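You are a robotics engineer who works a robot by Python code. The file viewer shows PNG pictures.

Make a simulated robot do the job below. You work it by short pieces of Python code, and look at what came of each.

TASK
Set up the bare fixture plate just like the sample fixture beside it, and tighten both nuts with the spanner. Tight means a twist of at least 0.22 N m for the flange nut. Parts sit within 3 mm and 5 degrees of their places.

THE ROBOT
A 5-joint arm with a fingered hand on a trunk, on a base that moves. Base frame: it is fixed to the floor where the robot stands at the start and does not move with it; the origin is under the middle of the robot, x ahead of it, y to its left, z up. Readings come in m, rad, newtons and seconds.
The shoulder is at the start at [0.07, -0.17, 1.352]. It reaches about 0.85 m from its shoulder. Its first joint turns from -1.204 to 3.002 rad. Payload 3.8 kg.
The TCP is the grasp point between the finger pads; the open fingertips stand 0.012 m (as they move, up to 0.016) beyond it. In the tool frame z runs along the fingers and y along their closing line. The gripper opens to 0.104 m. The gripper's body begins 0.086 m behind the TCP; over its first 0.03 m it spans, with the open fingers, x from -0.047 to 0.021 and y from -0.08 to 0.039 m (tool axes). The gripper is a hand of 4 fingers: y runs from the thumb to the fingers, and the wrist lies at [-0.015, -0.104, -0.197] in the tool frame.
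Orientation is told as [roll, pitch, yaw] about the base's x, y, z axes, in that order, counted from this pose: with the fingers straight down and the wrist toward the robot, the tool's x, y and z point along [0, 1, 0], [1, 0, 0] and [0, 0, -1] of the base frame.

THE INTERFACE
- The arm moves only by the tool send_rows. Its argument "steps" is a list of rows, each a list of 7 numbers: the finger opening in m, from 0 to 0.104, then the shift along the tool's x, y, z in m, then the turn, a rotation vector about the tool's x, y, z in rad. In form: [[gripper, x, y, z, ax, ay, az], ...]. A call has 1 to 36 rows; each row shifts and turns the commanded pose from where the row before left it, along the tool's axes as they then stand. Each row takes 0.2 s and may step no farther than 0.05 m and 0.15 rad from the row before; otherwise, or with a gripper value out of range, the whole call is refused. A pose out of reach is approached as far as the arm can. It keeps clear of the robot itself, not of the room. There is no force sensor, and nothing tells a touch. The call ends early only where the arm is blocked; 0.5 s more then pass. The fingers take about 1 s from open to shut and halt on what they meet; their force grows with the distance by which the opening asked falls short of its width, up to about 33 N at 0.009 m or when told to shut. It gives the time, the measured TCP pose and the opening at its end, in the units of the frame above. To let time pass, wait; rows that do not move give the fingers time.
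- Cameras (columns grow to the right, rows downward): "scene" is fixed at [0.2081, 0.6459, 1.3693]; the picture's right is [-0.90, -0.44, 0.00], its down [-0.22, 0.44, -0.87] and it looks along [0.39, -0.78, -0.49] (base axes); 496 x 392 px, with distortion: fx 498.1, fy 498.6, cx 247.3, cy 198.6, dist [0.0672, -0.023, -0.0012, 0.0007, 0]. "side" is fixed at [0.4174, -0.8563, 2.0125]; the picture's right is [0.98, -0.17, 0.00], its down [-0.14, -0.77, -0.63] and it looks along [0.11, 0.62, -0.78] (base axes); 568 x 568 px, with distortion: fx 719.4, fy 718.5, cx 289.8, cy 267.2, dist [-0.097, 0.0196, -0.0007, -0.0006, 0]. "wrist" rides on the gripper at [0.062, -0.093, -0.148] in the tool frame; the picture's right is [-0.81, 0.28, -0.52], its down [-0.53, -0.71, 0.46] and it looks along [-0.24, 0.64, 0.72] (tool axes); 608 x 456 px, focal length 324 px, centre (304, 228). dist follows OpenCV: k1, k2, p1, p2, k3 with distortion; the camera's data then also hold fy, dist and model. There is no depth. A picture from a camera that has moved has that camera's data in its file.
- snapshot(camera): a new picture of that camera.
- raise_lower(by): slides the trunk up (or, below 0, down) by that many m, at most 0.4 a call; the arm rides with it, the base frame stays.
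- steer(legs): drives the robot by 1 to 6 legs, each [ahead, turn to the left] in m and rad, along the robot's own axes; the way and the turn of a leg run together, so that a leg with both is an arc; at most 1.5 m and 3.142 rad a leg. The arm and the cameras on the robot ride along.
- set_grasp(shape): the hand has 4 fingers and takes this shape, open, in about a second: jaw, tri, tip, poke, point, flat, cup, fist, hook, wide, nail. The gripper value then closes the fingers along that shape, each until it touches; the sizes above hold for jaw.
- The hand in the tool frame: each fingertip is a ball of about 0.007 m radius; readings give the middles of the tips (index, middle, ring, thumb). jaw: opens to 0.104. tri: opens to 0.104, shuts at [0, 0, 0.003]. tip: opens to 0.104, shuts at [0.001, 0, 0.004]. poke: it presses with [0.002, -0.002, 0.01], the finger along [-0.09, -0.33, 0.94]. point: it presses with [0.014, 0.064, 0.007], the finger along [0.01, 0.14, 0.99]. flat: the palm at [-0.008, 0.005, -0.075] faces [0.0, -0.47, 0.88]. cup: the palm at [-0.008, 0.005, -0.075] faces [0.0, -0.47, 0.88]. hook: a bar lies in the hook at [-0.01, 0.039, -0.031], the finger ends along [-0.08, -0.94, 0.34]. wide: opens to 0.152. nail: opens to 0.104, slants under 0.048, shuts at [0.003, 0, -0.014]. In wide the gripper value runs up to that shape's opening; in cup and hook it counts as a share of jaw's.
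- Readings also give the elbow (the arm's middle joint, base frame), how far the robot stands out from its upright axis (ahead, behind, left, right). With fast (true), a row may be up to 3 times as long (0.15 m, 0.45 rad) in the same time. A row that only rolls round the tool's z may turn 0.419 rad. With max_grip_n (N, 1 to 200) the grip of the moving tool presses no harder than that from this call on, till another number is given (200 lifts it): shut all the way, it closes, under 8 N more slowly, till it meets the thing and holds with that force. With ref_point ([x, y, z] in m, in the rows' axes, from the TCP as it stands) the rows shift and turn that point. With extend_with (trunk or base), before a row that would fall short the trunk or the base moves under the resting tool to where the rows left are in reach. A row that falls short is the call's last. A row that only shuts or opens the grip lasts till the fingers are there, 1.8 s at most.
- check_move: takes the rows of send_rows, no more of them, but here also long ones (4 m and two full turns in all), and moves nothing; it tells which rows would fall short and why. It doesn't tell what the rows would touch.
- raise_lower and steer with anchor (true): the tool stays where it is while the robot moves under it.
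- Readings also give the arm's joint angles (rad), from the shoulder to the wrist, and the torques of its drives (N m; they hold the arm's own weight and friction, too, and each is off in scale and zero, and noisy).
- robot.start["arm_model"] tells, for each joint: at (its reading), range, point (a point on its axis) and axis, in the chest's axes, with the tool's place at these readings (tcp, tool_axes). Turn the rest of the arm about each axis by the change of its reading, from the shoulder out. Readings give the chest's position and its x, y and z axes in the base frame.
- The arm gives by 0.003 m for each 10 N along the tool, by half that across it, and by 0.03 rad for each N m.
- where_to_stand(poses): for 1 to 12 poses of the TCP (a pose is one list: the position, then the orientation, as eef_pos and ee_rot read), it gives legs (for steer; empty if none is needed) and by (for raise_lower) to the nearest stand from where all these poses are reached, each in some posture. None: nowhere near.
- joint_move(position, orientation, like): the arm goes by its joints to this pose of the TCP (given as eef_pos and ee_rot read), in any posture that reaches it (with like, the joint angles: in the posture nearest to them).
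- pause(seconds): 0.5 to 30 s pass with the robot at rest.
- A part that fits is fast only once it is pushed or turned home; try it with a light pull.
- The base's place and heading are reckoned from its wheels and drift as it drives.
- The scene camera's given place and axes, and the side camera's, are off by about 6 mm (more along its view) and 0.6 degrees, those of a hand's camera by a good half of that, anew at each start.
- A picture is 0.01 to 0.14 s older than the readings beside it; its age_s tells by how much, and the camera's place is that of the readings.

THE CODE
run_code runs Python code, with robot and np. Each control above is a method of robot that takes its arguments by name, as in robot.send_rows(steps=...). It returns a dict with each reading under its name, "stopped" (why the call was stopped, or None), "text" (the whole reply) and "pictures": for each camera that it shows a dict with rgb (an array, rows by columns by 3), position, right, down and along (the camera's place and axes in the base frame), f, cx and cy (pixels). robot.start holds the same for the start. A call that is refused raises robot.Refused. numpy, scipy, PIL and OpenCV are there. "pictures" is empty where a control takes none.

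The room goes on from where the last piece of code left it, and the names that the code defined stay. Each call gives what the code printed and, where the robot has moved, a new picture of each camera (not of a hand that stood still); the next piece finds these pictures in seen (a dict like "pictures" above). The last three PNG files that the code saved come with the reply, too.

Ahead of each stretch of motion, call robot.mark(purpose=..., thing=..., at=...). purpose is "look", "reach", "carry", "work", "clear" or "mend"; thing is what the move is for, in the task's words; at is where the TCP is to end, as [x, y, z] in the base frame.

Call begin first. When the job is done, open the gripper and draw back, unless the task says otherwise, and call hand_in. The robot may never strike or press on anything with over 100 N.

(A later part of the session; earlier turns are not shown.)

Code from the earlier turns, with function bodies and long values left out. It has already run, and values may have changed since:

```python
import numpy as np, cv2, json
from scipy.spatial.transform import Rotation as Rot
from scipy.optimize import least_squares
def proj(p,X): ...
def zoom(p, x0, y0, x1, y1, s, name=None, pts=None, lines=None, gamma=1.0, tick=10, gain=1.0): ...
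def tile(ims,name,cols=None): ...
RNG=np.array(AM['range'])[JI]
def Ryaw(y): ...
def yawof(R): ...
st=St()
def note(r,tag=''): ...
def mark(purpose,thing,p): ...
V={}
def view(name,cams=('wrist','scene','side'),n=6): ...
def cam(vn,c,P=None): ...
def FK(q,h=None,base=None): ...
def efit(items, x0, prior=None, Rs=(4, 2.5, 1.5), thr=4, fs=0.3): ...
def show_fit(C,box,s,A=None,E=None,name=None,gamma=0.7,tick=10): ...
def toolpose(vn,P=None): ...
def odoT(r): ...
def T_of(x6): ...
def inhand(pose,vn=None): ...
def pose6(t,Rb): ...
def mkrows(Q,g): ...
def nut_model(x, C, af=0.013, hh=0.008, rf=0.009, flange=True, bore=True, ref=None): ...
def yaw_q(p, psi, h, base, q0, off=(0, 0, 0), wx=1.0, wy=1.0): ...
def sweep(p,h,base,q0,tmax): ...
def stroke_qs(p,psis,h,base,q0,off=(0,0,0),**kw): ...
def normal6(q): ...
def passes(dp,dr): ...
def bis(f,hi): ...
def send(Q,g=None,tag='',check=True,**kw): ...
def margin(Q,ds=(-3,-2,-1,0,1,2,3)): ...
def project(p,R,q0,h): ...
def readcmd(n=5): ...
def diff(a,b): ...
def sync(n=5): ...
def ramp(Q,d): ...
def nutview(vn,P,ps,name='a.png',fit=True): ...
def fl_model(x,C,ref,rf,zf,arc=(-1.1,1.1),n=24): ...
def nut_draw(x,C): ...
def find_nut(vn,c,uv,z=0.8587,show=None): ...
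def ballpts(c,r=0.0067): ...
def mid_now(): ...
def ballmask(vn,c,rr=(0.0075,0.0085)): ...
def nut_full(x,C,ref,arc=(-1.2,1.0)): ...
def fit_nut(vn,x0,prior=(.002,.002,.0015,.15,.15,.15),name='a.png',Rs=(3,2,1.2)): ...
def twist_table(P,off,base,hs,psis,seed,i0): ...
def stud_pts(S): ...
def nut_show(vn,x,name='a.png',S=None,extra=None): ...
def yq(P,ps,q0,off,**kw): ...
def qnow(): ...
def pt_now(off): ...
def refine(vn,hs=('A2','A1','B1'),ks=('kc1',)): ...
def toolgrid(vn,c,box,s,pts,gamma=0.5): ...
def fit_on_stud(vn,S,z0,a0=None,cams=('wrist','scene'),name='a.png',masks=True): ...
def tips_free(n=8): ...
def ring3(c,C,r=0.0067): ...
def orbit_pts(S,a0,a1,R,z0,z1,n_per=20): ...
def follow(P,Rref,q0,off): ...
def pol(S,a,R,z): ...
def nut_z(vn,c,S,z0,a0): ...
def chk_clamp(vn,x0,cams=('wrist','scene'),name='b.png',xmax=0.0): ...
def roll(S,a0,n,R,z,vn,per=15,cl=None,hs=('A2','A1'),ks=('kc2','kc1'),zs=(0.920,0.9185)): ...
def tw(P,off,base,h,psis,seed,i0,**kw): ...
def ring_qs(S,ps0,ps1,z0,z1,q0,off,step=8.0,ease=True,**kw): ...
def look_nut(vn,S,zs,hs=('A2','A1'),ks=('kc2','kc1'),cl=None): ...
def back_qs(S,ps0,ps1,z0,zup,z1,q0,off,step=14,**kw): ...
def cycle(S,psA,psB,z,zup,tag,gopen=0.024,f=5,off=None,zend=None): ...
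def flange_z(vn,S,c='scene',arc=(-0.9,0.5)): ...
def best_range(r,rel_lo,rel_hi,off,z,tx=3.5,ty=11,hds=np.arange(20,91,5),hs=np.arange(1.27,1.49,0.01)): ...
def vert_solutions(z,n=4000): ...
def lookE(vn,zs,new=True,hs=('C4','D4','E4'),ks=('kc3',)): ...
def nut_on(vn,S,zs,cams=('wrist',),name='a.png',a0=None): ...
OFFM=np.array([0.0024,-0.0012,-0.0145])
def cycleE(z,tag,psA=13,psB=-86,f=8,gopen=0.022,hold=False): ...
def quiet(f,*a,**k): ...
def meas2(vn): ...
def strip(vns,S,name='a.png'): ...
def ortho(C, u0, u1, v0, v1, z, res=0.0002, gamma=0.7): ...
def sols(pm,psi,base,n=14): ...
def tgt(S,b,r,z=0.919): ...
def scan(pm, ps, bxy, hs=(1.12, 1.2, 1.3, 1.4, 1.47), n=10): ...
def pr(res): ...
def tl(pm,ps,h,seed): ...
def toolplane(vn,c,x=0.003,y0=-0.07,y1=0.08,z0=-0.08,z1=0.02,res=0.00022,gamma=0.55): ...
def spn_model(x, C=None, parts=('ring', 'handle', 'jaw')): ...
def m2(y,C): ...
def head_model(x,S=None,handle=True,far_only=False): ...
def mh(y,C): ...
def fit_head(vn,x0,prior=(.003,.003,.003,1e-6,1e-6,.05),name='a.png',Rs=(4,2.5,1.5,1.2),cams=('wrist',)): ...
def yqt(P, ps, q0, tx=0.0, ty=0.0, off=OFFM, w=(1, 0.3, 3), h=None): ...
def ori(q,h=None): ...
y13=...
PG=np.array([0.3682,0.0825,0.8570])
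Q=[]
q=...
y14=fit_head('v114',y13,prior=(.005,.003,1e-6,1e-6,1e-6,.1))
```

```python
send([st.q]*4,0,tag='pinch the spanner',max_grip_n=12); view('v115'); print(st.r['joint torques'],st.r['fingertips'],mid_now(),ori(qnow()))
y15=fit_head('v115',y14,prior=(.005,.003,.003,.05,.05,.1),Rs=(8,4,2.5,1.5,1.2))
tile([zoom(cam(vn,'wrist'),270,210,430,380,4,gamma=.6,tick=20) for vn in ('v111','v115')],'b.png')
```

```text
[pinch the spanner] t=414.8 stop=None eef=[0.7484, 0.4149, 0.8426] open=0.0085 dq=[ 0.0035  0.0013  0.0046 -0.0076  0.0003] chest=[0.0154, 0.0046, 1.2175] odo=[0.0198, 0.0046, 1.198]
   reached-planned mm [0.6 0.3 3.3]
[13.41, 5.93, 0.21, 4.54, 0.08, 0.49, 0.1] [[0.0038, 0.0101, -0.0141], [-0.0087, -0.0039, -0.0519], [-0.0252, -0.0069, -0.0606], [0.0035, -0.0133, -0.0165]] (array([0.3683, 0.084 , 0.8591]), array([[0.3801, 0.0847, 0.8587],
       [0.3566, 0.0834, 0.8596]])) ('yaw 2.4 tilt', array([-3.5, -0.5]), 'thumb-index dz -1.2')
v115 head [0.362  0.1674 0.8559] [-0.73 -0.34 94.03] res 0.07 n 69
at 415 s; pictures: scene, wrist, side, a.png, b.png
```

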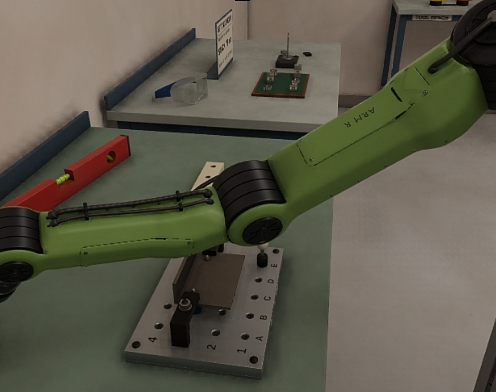

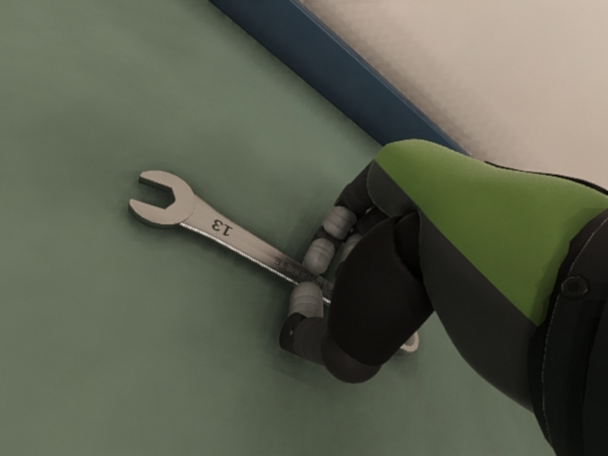

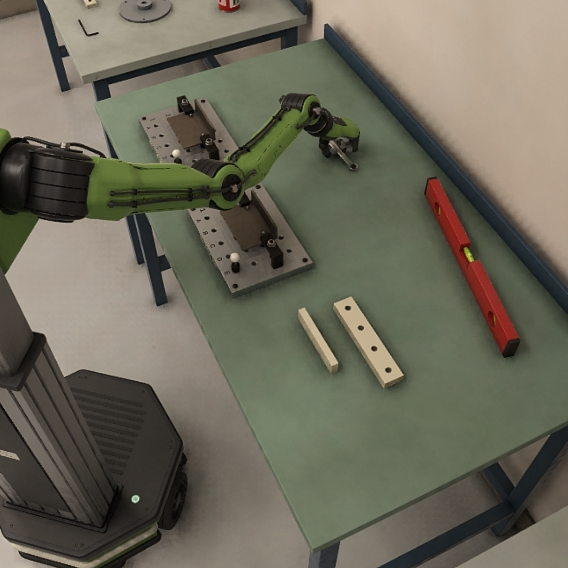

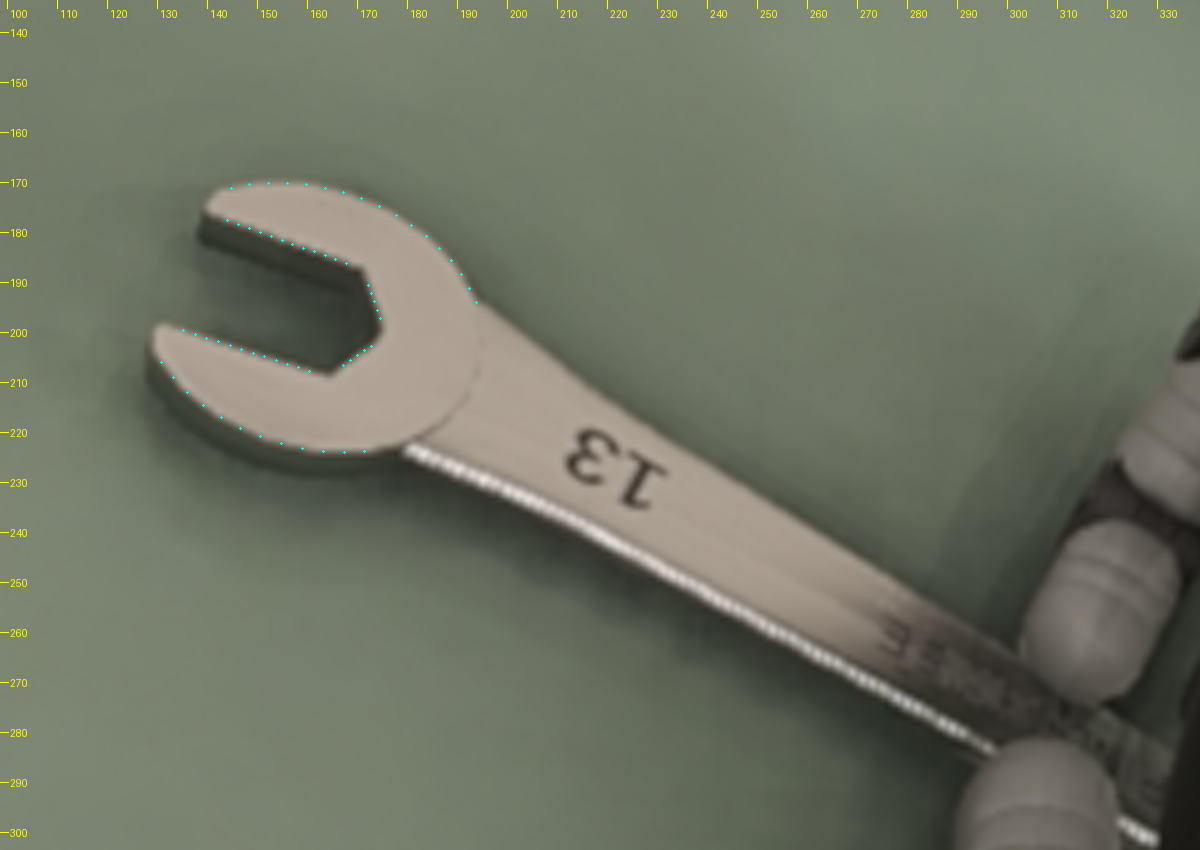

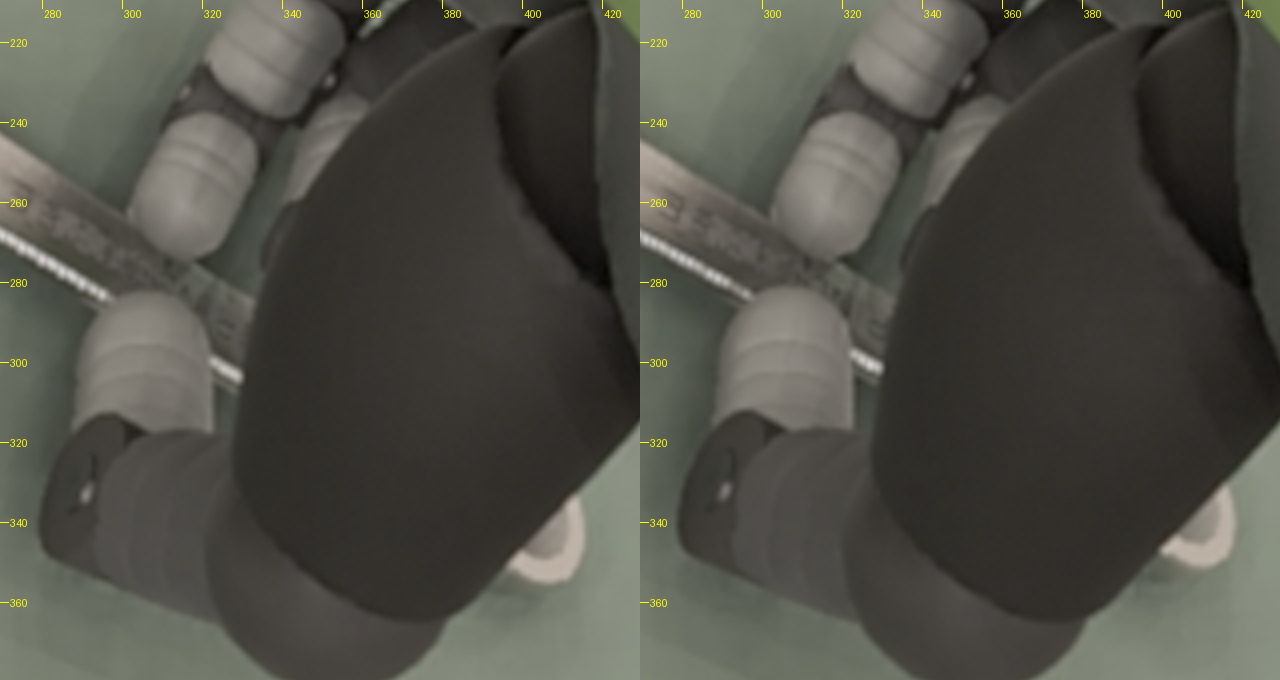

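```python
ih0=inhand(y15,'v115')
Q=[];q=st.q
for dz in (0.0005,0.003,0.0055,0.008):
    q=yqt(PG+[0,0,dz],2.5,q,-3.5); Q.append(q)
send(Q,0,tag='lift the spanner',max_grip_n=7); view('v116'); print(st.r['joint torques'],st.r['fingertips'],mid_now(),ori(qnow()))
def fit_held(vn,ih,name='a.png',rolls=(0,-0.2,-0.45,0.2),dzs=(0,-0.004,-0.008)):
    p,R=toolpose(vn); C=cam(vn,'wrist'); best=None
    for r in rolls:
        for dz in dzs:
            x0=pose6(p+R@ih[0]+[0,0,dz],R@ih[1]@Rot.from_rotvec([r,0,0]).as_matrix())
            y=efit([(C,lambda x,C:head_model(x,handle=False),None)],x0,[.004,.004,.004,.2,.2,.1],Rs=(5,3,2,1.2),thr=3); sc=efit.res+0.01*(72-efit.n+6)
            if best is None or sc<best[0]: best=(sc,y,efit.res,efit.n)
    y=best[1]; t,Rb=T_of(y); i2=inhand(y,vn)
    print(vn,'head',y[:3].round(4),'yaw %.1f pitch(head up) %.1f roll %.1f res %.2f n %d'%(np.degrees(y[5]),np.degrees(np.arcsin(Rb[2,0])),np.degrees(np.arcsin(Rb[2,1])),best[2],best[3]),'| in hand',(i2[0]*1000).round(1),np.degrees([i2[1][1,0],-i2[1][2,0],-i2[1][2,1]]).round(1))
    u,w=proj(C,y[:3])[0].astype(int); show_fit(C,(u-60,w-60,u+180,w+130),5,head_model(y,handle=False)[0],name=name,gamma=.8); return y
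y16=fit_held('v116',ih0)
tile([zoom(cam(vn,'wrist'),270,210,430,380,4,gamma=.6,tick=20) for vn in ('v115','v116')],'b.png')
```

```text
[lift the spanner] t=416.1 stop=None eef=[0.7481, 0.4156, 0.8516] open=0.0055 dq=[ 0.0008  0.0009  0.0014 -0.0039  0.    ] chest=[0.0161, 0.005, 1.2174] odo=[0.0198, 0.0046, 1.198]
   reached-planned mm [ 0.1 -0.5  0.7]
[15.93, 7.5, -0.1, 5.27, 0.09, 0.69, 0.06] [[0.0034, 0.0083, -0.0144], [-0.0084, -0.0029, -0.0567], [-0.025, -0.0046, -0.0637], [0.003, -0.0138, -0.0143]] (array([0.3667, 0.0827, 0.8655]), array([[0.3777, 0.0834, 0.8662],
       [0.3557, 0.082 , 0.8648]])) ('yaw 2.4 tilt', array([-3.5, -1. ]), 'thumb-index dz -1.2')
v116 head [0.3572 0.1663 0.859 ] yaw 96.1 pitch(head up) -1.7 roll -19.3 res 0.09 n 69 | in hand [87.2 -9.1 -9.7] [ -3.5  -0.5 -15.7]
at 416 s; pictures: scene, wrist, side, a.png, b.png
```

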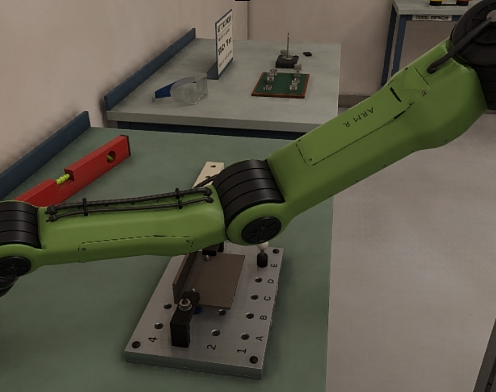

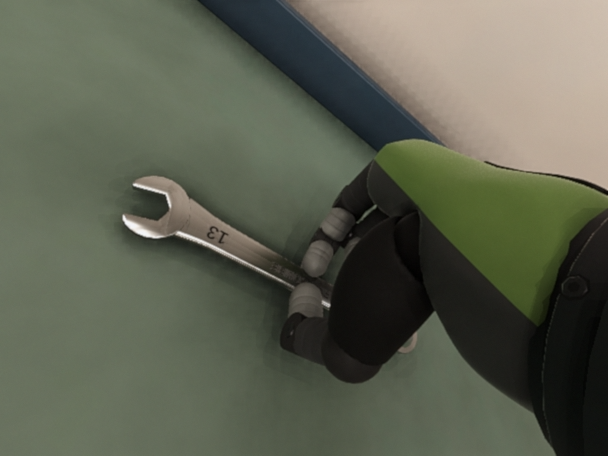

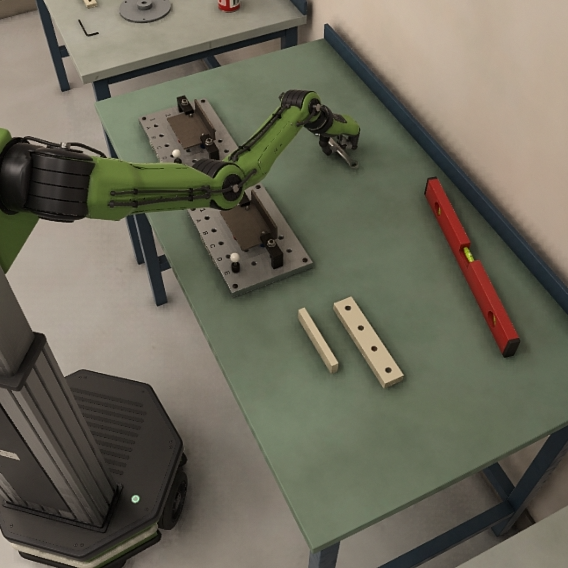

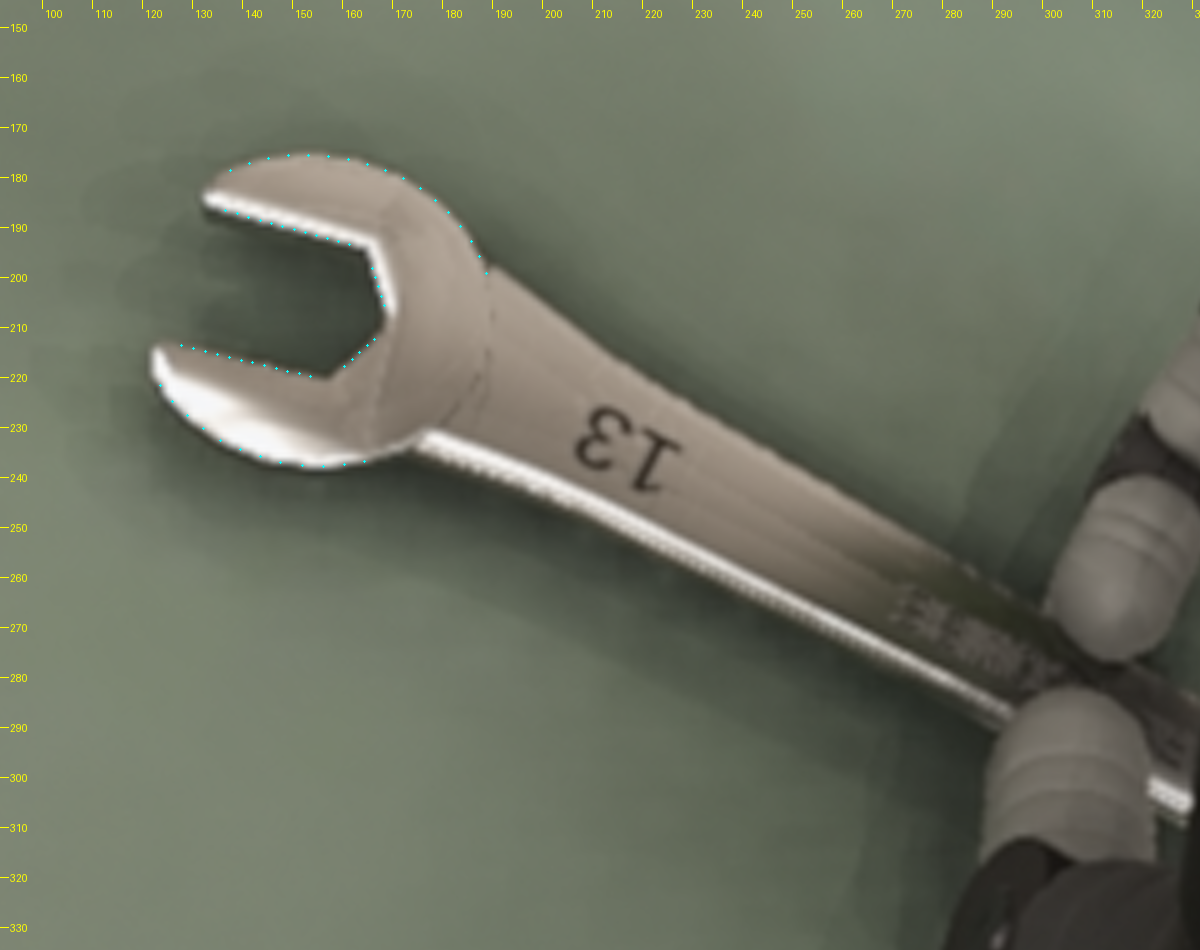

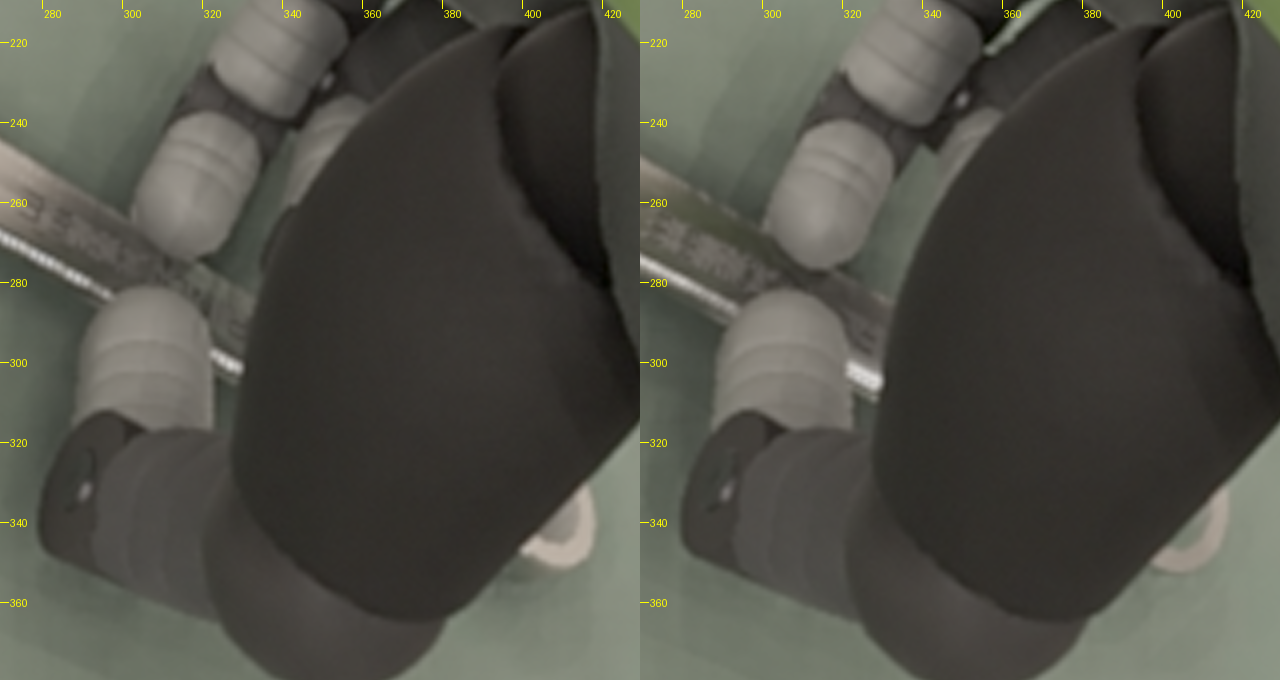

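```python
Q=[];q=st.q
for dz,tx in ((0.006,-4),(0.004,-4.5),(0.0025,-5),(0.001,-5),(0.001,-5)):
    q=yqt(PG+[0,0,dz],2.5,q,tx); Q.append(q)
send(Q,0,tag='seat the handle',max_grip_n=7); view('v117'); print(st.r['joint torques'],st.r['fingertips'],mid_now(),ori(qnow()))
y17=fit_held('v117',ih0)
tile([zoom(cam(vn,'wrist'),270,210,430,380,4,gamma=.6,tick=20) for vn in ('v116','v117')],'b.png')
```

```text
[seat the handle] t=417.2 stop=None eef=[0.747, 0.4154, 0.8462] open=0.0058 dq=[ 0.0064  0.0005 -0.0005 -0.0072 -0.0022] chest=[0.0156, 0.0048, 1.2175] odo=[0.0198, 0.0046, 1.198]
   reached-planned mm [0.6 0.4 2.9]
[13.44, 6.59, 0.01, 4.68, 0.08, 0.46, 0.04] [[0.0044, 0.0095, -0.0136], [-0.0089, -0.0019, -0.0582], [-0.0249, -0.0038, -0.0645], [0.0027, -0.0134, -0.0163]] (array([0.368 , 0.0841, 0.8613]), array([[0.3794, 0.0854, 0.861 ],
       [0.3565, 0.0827, 0.8617]])) ('yaw 2.4 tilt', array([-4.9, -0.1]), 'thumb-index dz -1.7')
v117 head [0.3574 0.1666 0.8576] yaw 96.5 pitch(head up) -1.0 roll -4.5 res 0.09 n 69 | in hand [ 86.5  -9.3 -11.9] [-4.1 -0.5  0.4]
at 417 s; pictures: scene, wrist, side, a.png, b.png
```

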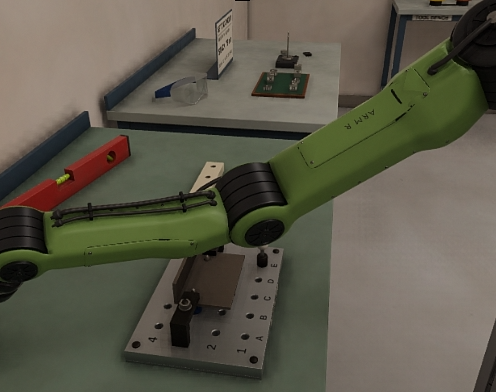

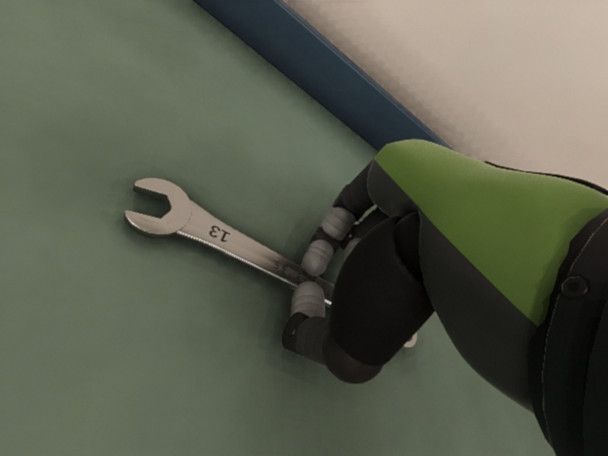

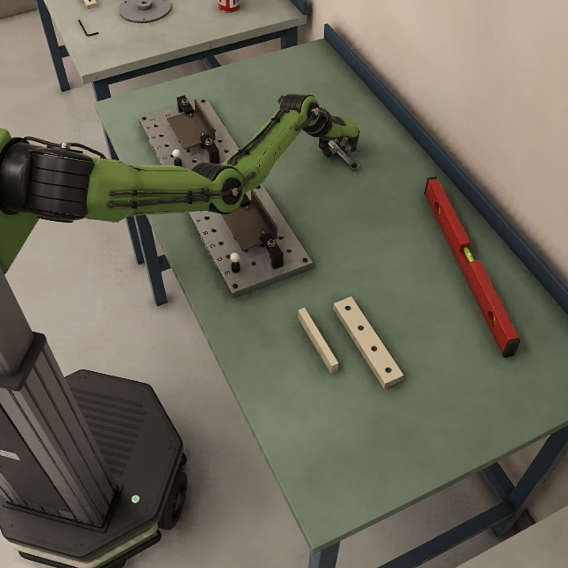

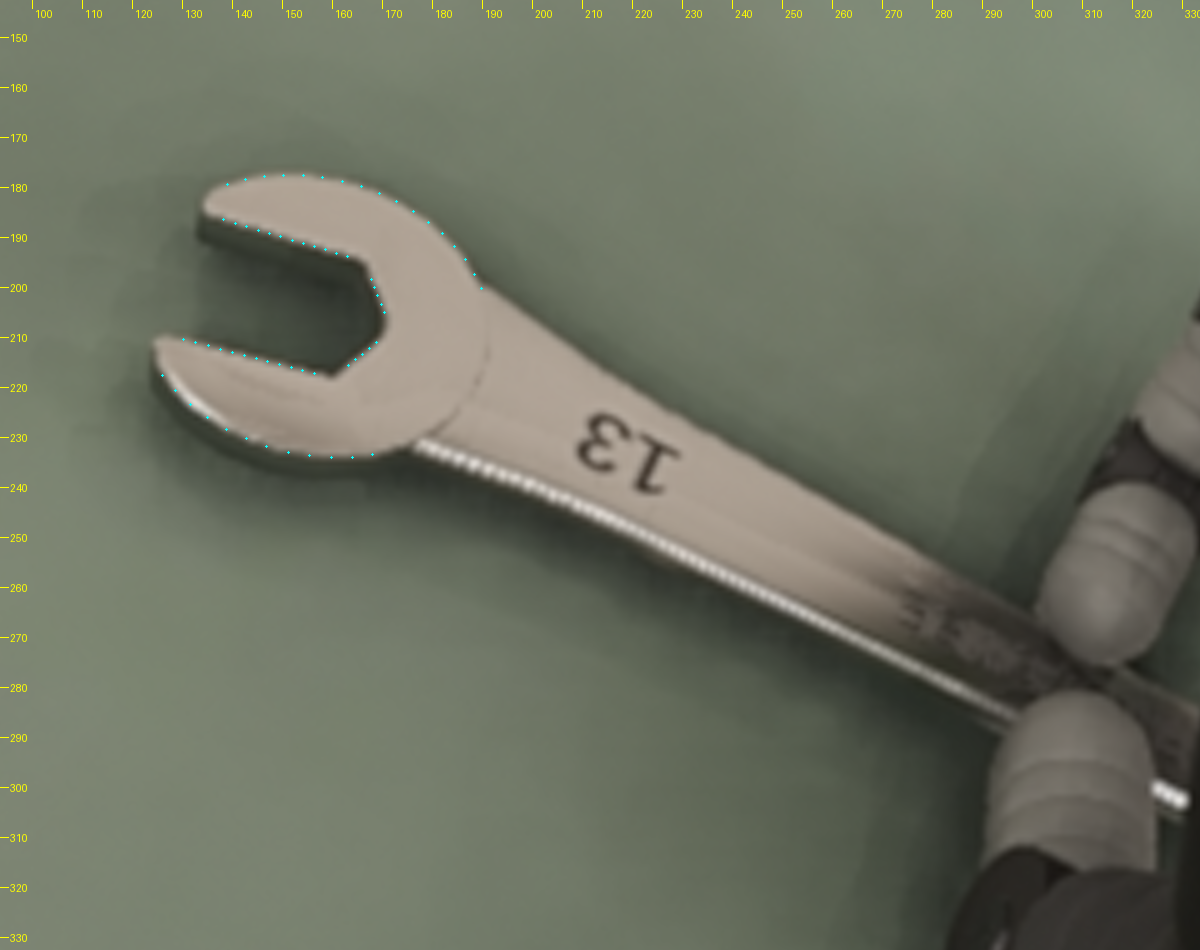

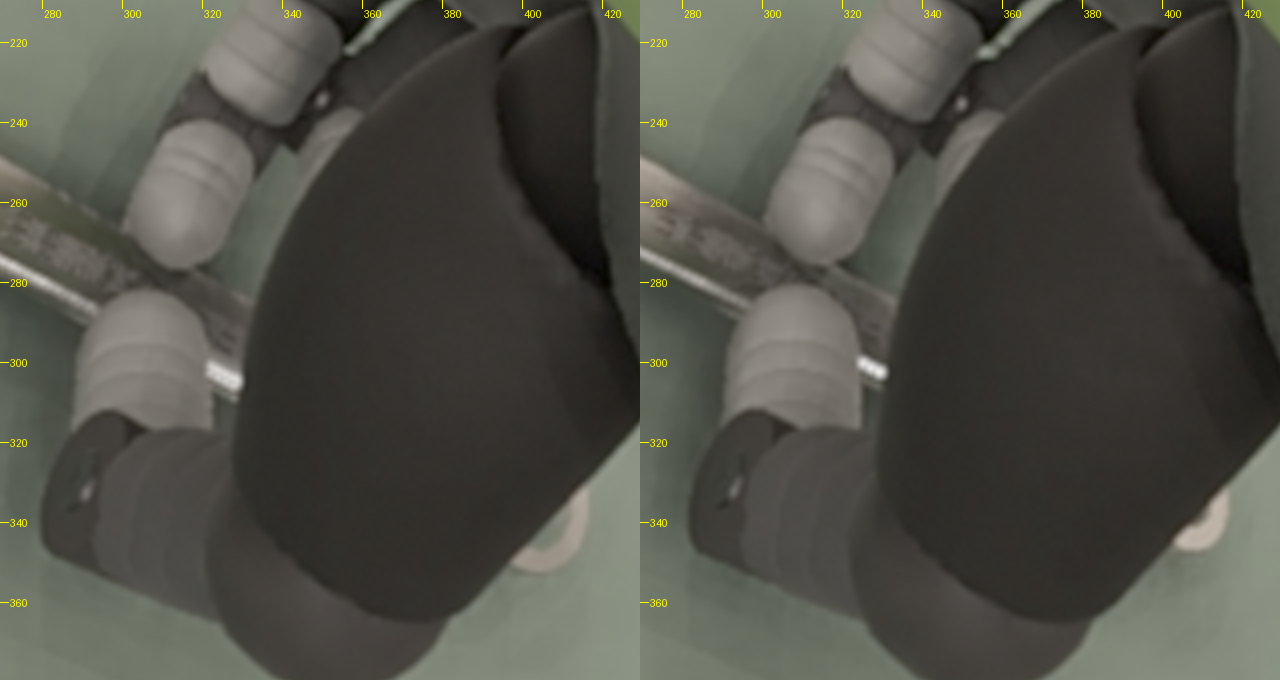

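```python
ih1=inhand(y17,'v117')
Q=[st.q];q=st.q
for dz,tx in ((0.003,-4.5),(0.006,-3.5),(0.010,-2),(0.014,-1),(0.017,0)):
    q=yqt(PG+[0,0,dz],2.5,q,tx); Q.append(q)
send(Q,0,tag='lift the spanner',max_grip_n=3); view('v118'); print(st.r['joint torques'],st.r['fingertips'],mid_now(),ori(qnow()))
y18=fit_held('v118',ih1)
tile([zoom(cam(vn,'wrist'),270,210,430,380,4,gamma=.6,tick=20) for vn in ('v117','v118')],'b.png')
```

```text
[lift the spanner] t=418.9 stop=None eef=[0.7473, 0.4133, 0.8603] open=0.0056 dq=[-0.0086  0.0024  0.017  -0.0045  0.0016] chest=[0.0162, 0.005, 1.2174] odo=[0.0198, 0.0046, 1.198]
   reached-planned mm [ 0.1 -1.   1.2]
[15.99, 6.93, 0.01, 5.63, 0.08, 0.58, 0.03] [[0.0031, 0.0091, -0.0129], [-0.0093, -0.0034, -0.0528], [-0.0252, -0.0063, -0.0619], [0.0023, -0.0127, -0.0153]] (array([0.3676, 0.0818, 0.8748]), array([[0.3785, 0.0826, 0.8737],
       [0.3567, 0.0809, 0.876 ]])) ('yaw 2.5 tilt', array([-0.4, -2.4]), 'thumb-index dz -0.1')
v118 head [0.3608 0.1652 0.8592] yaw 93.6 pitch(head up) -9.9 roll -1.8 res 0.12 n 69 | in hand [86.9 -5.  -2.1] [-1.  -7.5 -1.5]
at 419 s; pictures: scene, wrist, side, a.png, b.png
```

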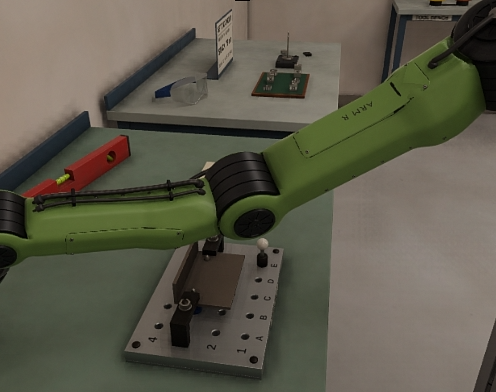

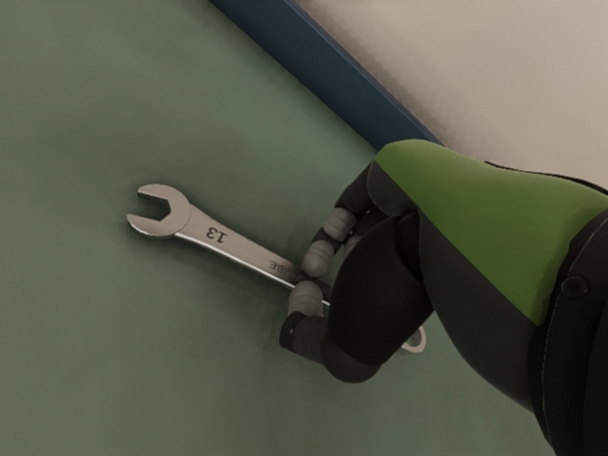

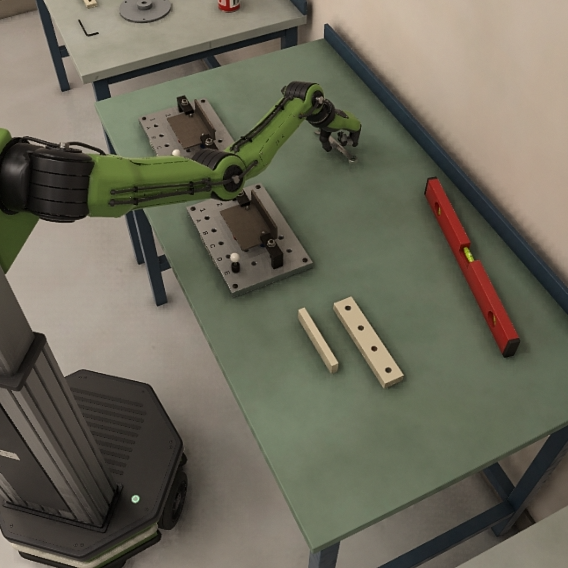

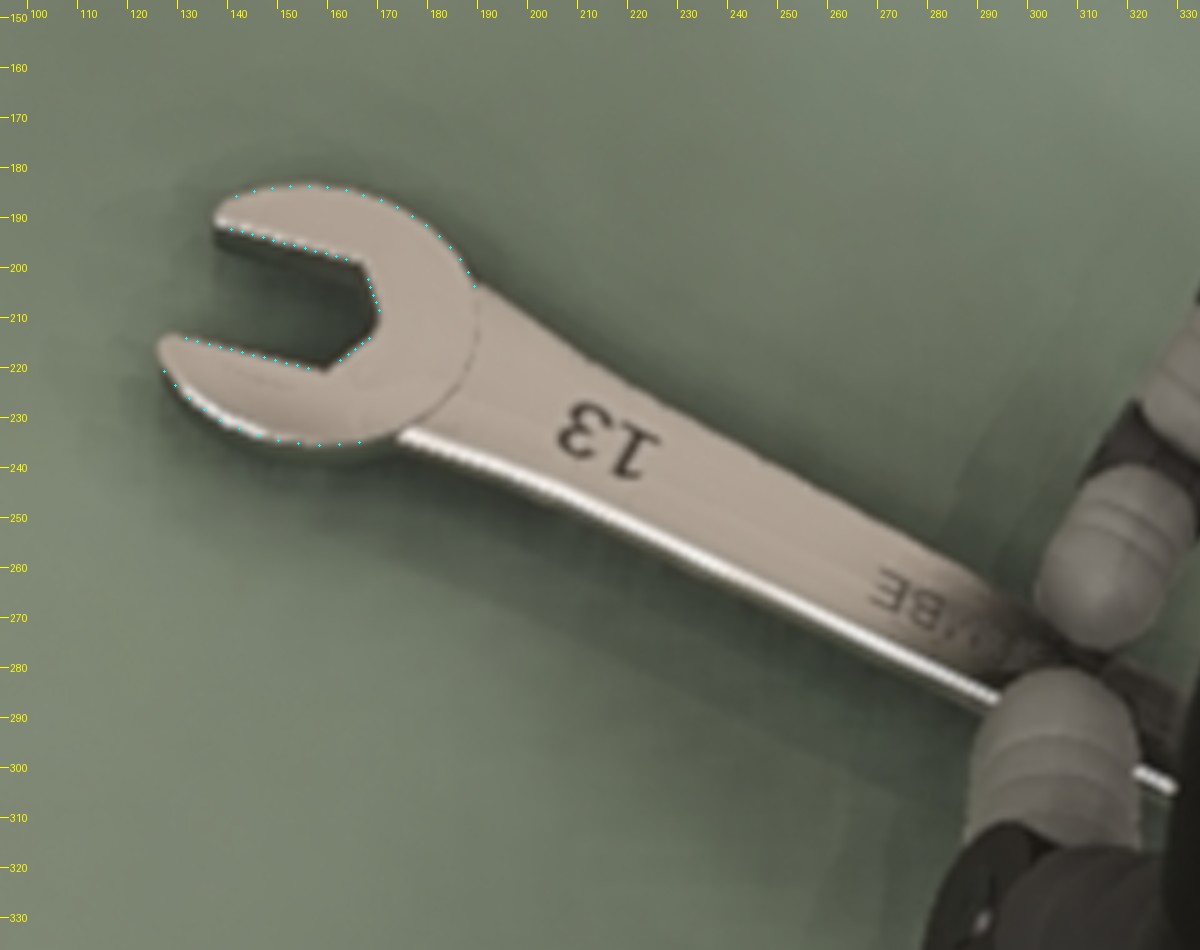

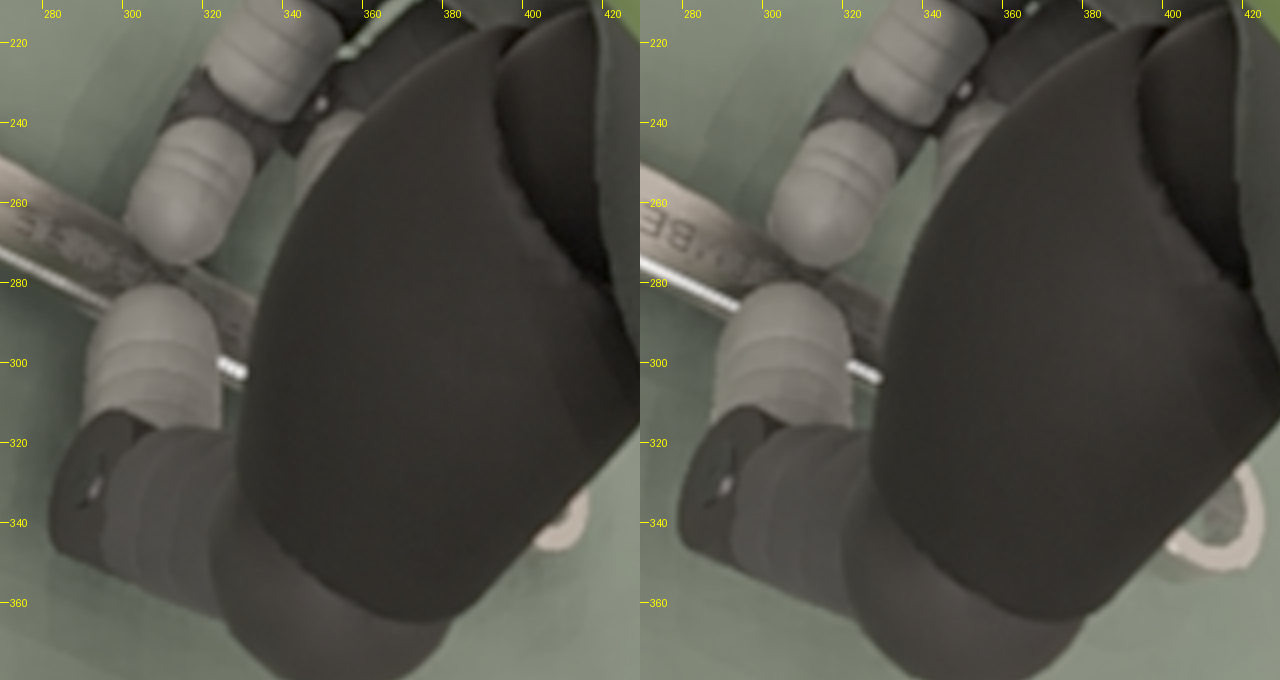

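```python
last=None
for vn in V:
    r=V[vn]['r']; k=(r.get('shape'),round(r['opening'],3))
    if k!=last and r.get('shape')!='nail': print(vn,k,np.array(r['fingertips']).round(4).tolist(),'scene' in V[vn],'psi %.0f'%np.degrees(yawof(toolpose(vn)[1])),toolpose(vn)[0].round(3))
    last=k
```

```text
v0 ('jaw', 0.104) [[0.0054, 0.058, 0.003], [-0.0115, 0.0593, 0.0039], [-0.0276, 0.0595, -0.0005], [-0.0013, -0.0592, 0.0024]] True psi -16 [-0.12  -0.731  1.028]
v1 ('tri', 0.102) [[0.0092, 0.0582, 0.003], [-0.0078, 0.0596, 0.0034], [-0.0249, -0.0073, -0.051], [0.0003, -0.0602, 0.0017]] True psi 11 [ 0.134 -0.504  1.029]
v2 ('tri', 0.042) [[0.0083, 0.0286, 0.0041], [-0.0091, 0.0284, 0.0039], [-0.0244, -0.007, -0.0546], [0.0003, -0.029, 0.0033]] True psi -59 [ 0.16  -0.498  0.935]
v3 ('tri', 0.016) [[0.0089, 0.0123, 0.0043], [-0.0091, 0.0144, 0.0045], [-0.0246, -0.007, -0.0589], [0.0002, -0.0161, 0.002]] True psi -54 [ 0.16  -0.498  0.89 ]
v4 ('tri', 0.015) [[0.0089, 0.0123, 0.0043], [-0.009, 0.0133, 0.0036], [-0.0246, -0.0043, -0.0661], [0.0003, -0.0155, 0.0027]] True psi 15 [ 0.079 -0.121  0.922]
v6 ('tri', 0.04) [[0.0086, 0.0272, 0.0038], [-0.008, 0.027, 0.0039], [-0.0251, -0.0075, -0.0553], [-0.0013, -0.0277, 0.0026]] False psi -45 [ 0.161 -0.446  0.889]
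v7 ('tri', 0.014) [[0.0088, 0.0121, 0.0041], [-0.0083, 0.012, 0.0039], [-0.0248, -0.0045, -0.0652], [0.0, -0.018, 0.0035]] True psi 25 [ 0.04  -0.079  0.918]
v9 ('tri', 0.04) [[0.0089, 0.027, 0.004], [-0.0085, 0.0272, 0.0039], [-0.0253, -0.0077, -0.0554], [-0.0005, -0.0285, 0.0031]] True psi -35 [ 0.16  -0.393  0.887]
v10 ('tri', 0.008) [[0.0085, 0.0086, 0.0043], [-0.0069, 0.0114, 0.0053], [-0.0251, -0.004, -0.0663], [0.0001, -0.0143, 0.003]] True psi 10 [ 0.001 -0.16   0.918]
v12 ('tri', 0.039) [[0.009, 0.0264, 0.0041], [-0.0089, 0.028, 0.0039], [-0.0254, -0.0071, -0.0562], [0.0002, -0.0282, 0.0023]] True psi -25 [ 0.16  -0.341  0.89 ]
v13 ('tri', 0.012) [[0.0094, 0.0124, 0.0038], [-0.0092, 0.0142, 0.005], [-0.0243, -0.0043, -0.0665], [0.0, -0.0162, 0.0035]] True psi -6 [ 0.082 -0.041  0.972]
v17 ('tri', 0.029) [[0.0079, 0.0203, 0.0042], [-0.009, 0.0205, 0.0041], [-0.0257, -0.0069, -0.0551], [-0.0004, -0.0221, 0.0022]] True psi -7 [ 0.269 -0.028  0.875]
v18 ('tri', 0.0) [[0.0088, 0.0054, 0.0046], [-0.0094, 0.0057, 0.0023], [-0.025, -0.0042, -0.0664], [0.001, -0.0082, 0.0018]] True psi -7 [ 0.269 -0.03   0.981]
v22 ('tri', 0.039) [[0.0087, 0.0259, 0.0045], [-0.0096, 0.0259, 0.004], [-0.0254, -0.0076, -0.0561], [-0.0008, -0.0264, 0.003]] True psi -89 [ 0.038 -0.344  0.915]
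v24 ('tri', 0.018) [[0.0089, 0.0137, 0.003], [-0.009, 0.0152, 0.0035], [-0.0252, -0.0064, -0.0598], [-0.0003, -0.0156, 0.0017]] False psi -89 [ 0.038 -0.344  0.889]
v25 ('tri', 0.017) [[0.0086, 0.0142, 0.0034], [-0.0076, 0.0147, 0.003], [-0.0249, -0.0045, -0.0663], [-0.0008, -0.0172, 0.0019]] True psi 1 [ 0.081 -0.171  0.937]
v26 ('tri', 0.016) [[0.0086, 0.0142, 0.0034], [-0.0086, 0.0137, 0.0037], [-0.0249, -0.0045, -0.0663], [-0.0008, -0.0172, 0.0019]] True psi -1 [ 0.081 -0.173  0.909]
v28 ('tri', 0.033) [[0.0089, 0.0249, 0.004], [-0.0092, 0.0242, 0.0039], [-0.0247, -0.0069, -0.0557], [-0.0006, -0.0251, 0.0033]] True psi 1 [ 0.082 -0.173  0.908]
v29 ('tri', 0.036) [[0.0089, 0.0257, 0.0041], [-0.0086, 0.0259, 0.0037], [-0.0255, -0.0068, -0.0557], [0.0002, -0.0274, 0.003]] True psi 90 [ 0.037 -0.415  0.991]
v31 ('tri', 0.017) [[0.0086, 0.0144, 0.004], [-0.0096, 0.015, 0.0044], [-0.025, -0.0074, -0.0568], [-0.0001, -0.0168, 0.0034]] True psi 90 [ 0.037 -0.414  0.889]
v32 ('tri', 0.015) [[0.0087, 0.0141, 0.0045], [-0.0091, 0.0155, 0.0037], [-0.0258, -0.0038, -0.0654], [-0.0001, -0.0157, 0.003]] True psi -1 [0.08  0.007 0.981]
v35 ('tri', 0.032) [[0.0091, 0.0225, 0.0041], [-0.0094, 0.0226, 0.0036], [-0.0252, -0.0076, -0.0565], [0.0003, -0.0245, 0.0027]] True psi -1 [0.08  0.014 0.91 ]
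v36 ('tip', 0.025) [[0.0005, 0.0196, 0.0035], [-0.009, -0.0035, -0.047], [-0.025, -0.0083, -0.055], [0.0008, -0.0205, 0.0024]] True psi 35 [ 0.227 -0.144  0.922]
v40 ('tip', 0.026) [[-0.0007, 0.0197, 0.0041], [-0.009, -0.0035, -0.047], [-0.025, -0.0083, -0.055], [-0.0007, -0.0211, 0.003]] True psi 37 [ 0.219 -0.197  0.863]
v41 ('tip', 0.007) [[0.0011, 0.0092, 0.0033], [-0.0089, -0.0044, -0.0494], [-0.0254, -0.0069, -0.0573], [-0.0008, -0.0156, 0.0025]] True psi 37 [ 0.219 -0.197  0.863]
v42 ('tip', 0.004) [[0.0015, 0.0031, 0.0025], [-0.0087, -0.0023, -0.0569], [-0.0248, -0.0061, -0.0636], [-0.0007, -0.0092, 0.0014]] True psi 37 [ 0.219 -0.198  0.879]
v43 ('tip', 0.005) [[0.0022, 0.0024, 0.0023], [-0.0091, -0.0025, -0.0581], [-0.0249, -0.0046, -0.0652], [-0.0007, -0.0092, 0.0014]] True psi 37 [ 0.219 -0.197  0.867]
v58 ('poke', 0.0) [[0.0019, 0.005, 0.005], [-0.0089, -0.0023, -0.042], [-0.0254, -0.0073, -0.0516], [0.0095, -0.0015, -0.0391]] True psi 15 [0.098 0.002 0.947]
v66 ('tip', 0.094) [[0.0013, 0.0578, 0.0017], [-0.009, -0.004, -0.047], [-0.0249, -0.0067, -0.0553], [0.0001, -0.0574, 0.0019]] True psi 45 [0.08  0.001 0.948]
v67 ('tip', 0.019) [[0.0006, 0.013, 0.0025], [-0.0092, -0.0037, -0.0491], [-0.0247, -0.007, -0.0568], [-0.0007, -0.0156, 0.0021]] True psi 81 [0.081 0.001 0.923]
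v68 ('tip', 0.023) [[0.0003, 0.0185, 0.0042], [-0.0087, -0.0035, -0.0507], [-0.0254, -0.0084, -0.0564], [-0.0003, -0.0199, 0.0025]] True psi -22 [ 0.08 -0.    0.92]
v69 ('tip', 0.025) [[-0.0006, 0.0202, 0.0037], [-0.0085, -0.0034, -0.0479], [-0.0252, -0.0073, -0.0549], [-0.0006, -0.0205, 0.0033]] True psi -22 [ 0.08  -0.001  0.921]
v70 ('tip', 0.023) [[-0.0004, 0.0191, 0.0037], [-0.0083, -0.0043, -0.0513], [-0.0251, -0.0076, -0.056], [0.0, -0.02, 0.0027]] True psi -22 [ 0.08  -0.     0.921]
v71 ('tip', 0.022) [[0.0001, 0.0188, 0.0042], [-0.0082, -0.0041, -0.0479], [-0.0258, -0.0068, -0.0564], [0.0, -0.019, 0.0041]] True psi 0 [0.08  0.    0.923]
v72 ('tip', 0.006) [[0.0012, 0.0096, 0.0038], [-0.0092, -0.0035, -0.0573], [-0.0247, -0.0046, -0.0627], [-0.0023, -0.0122, 0.0022]] True psi 35 [0.081 0.001 0.923]
v73 ('tip', 0.024) [[0.0001, 0.0193, 0.0047], [-0.0086, -0.0035, -0.0513], [-0.0243, -0.0068, -0.0564], [0.0004, -0.021, 0.0028]] True psi -15 [ 0.081 -0.001  0.921]
v74 ('tip', 0.026) [[0.0005, 0.0194, 0.0043], [-0.0079, -0.003, -0.048], [-0.0251, -0.0071, -0.0548], [0.0, -0.0216, 0.0031]] True psi -20 [ 0.081 -0.001  0.92 ]
v75 ('tip', 0.024) [[0.0001, 0.0195, 0.0042], [-0.0079, -0.003, -0.048], [-0.0251, -0.0071, -0.0548], [-0.0003, -0.0205, 0.003]] True psi -16 [0.119 0.034 0.983]
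at 419 s; pictures: none, as the robot has not moved
```

```python
mark('mend','spanner',[0.366,0.092,0.882])
Q=[];q=st.q
for dz,tx in ((0.011,-0.5),(0.006,-1.5),(0.003,-2),(0.003,-2)):
    q=yqt(PG+[0,0,dz],2.8,q,tx); Q.append(q)
g=[0,0,0,0.028]
for dz,dv in ((0.008,0),(0.02,0.002),(0.033,0.006),(0.040,0.009)):
    q=yqt(PG+[0,dv,dz],3.5,q,-2.3); Q.append(q); g.append(0.028)
send(Q,g,tag='lay it flat',max_grip_n=3)
r=robot.set_grasp(shape='tri'); note(r,'tri'); st.g=0.104; view('v119'); print(st.r['fingertips'],pt_now([0,0,0]))
y19=fit_head('v119',np.r_[0.361,0.1660,0.8565,0,0,np.radians(94)],prior=(.005,.003,1e-6,1e-6,1e-6,.1),Rs=(8,4,2.5,1.5,1.2))
```

```text
[lay it flat] t=421.8 stop=None eef=[0.7453, 0.4224, 0.8814] open=0.0284 dq=[-0.0019  0.0009  0.0009  0.0008 -0.0008] chest=[0.0161, 0.005, 1.2174] odo=[0.0198, 0.0046, 1.198]
   reached-planned mm [ 0.1 -0.8 -0.5]
[tri] t=422.7 stop=None eef=[0.7453, 0.4225, 0.8813] open=0.1001 dq=[-0.0019  0.0009 -0.0011  0.0028 -0.0008] chest=[0.0161, 0.005, 1.2175] odo=[0.0198, 0.0046, 1.198]
[[0.0081, 0.0568, 0.0029], [-0.0097, 0.0564, 0.004], [-0.0245, -0.0073, -0.0565], [0.0004, -0.0575, 0.0019]] [0.3704 0.0878 0.8816]
v119 head [0.3609 0.1658 0.8565] [-0.   0.  94.1] res 0.09 n 69
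at 423 s; pictures: scene, wrist, side, a.png
```

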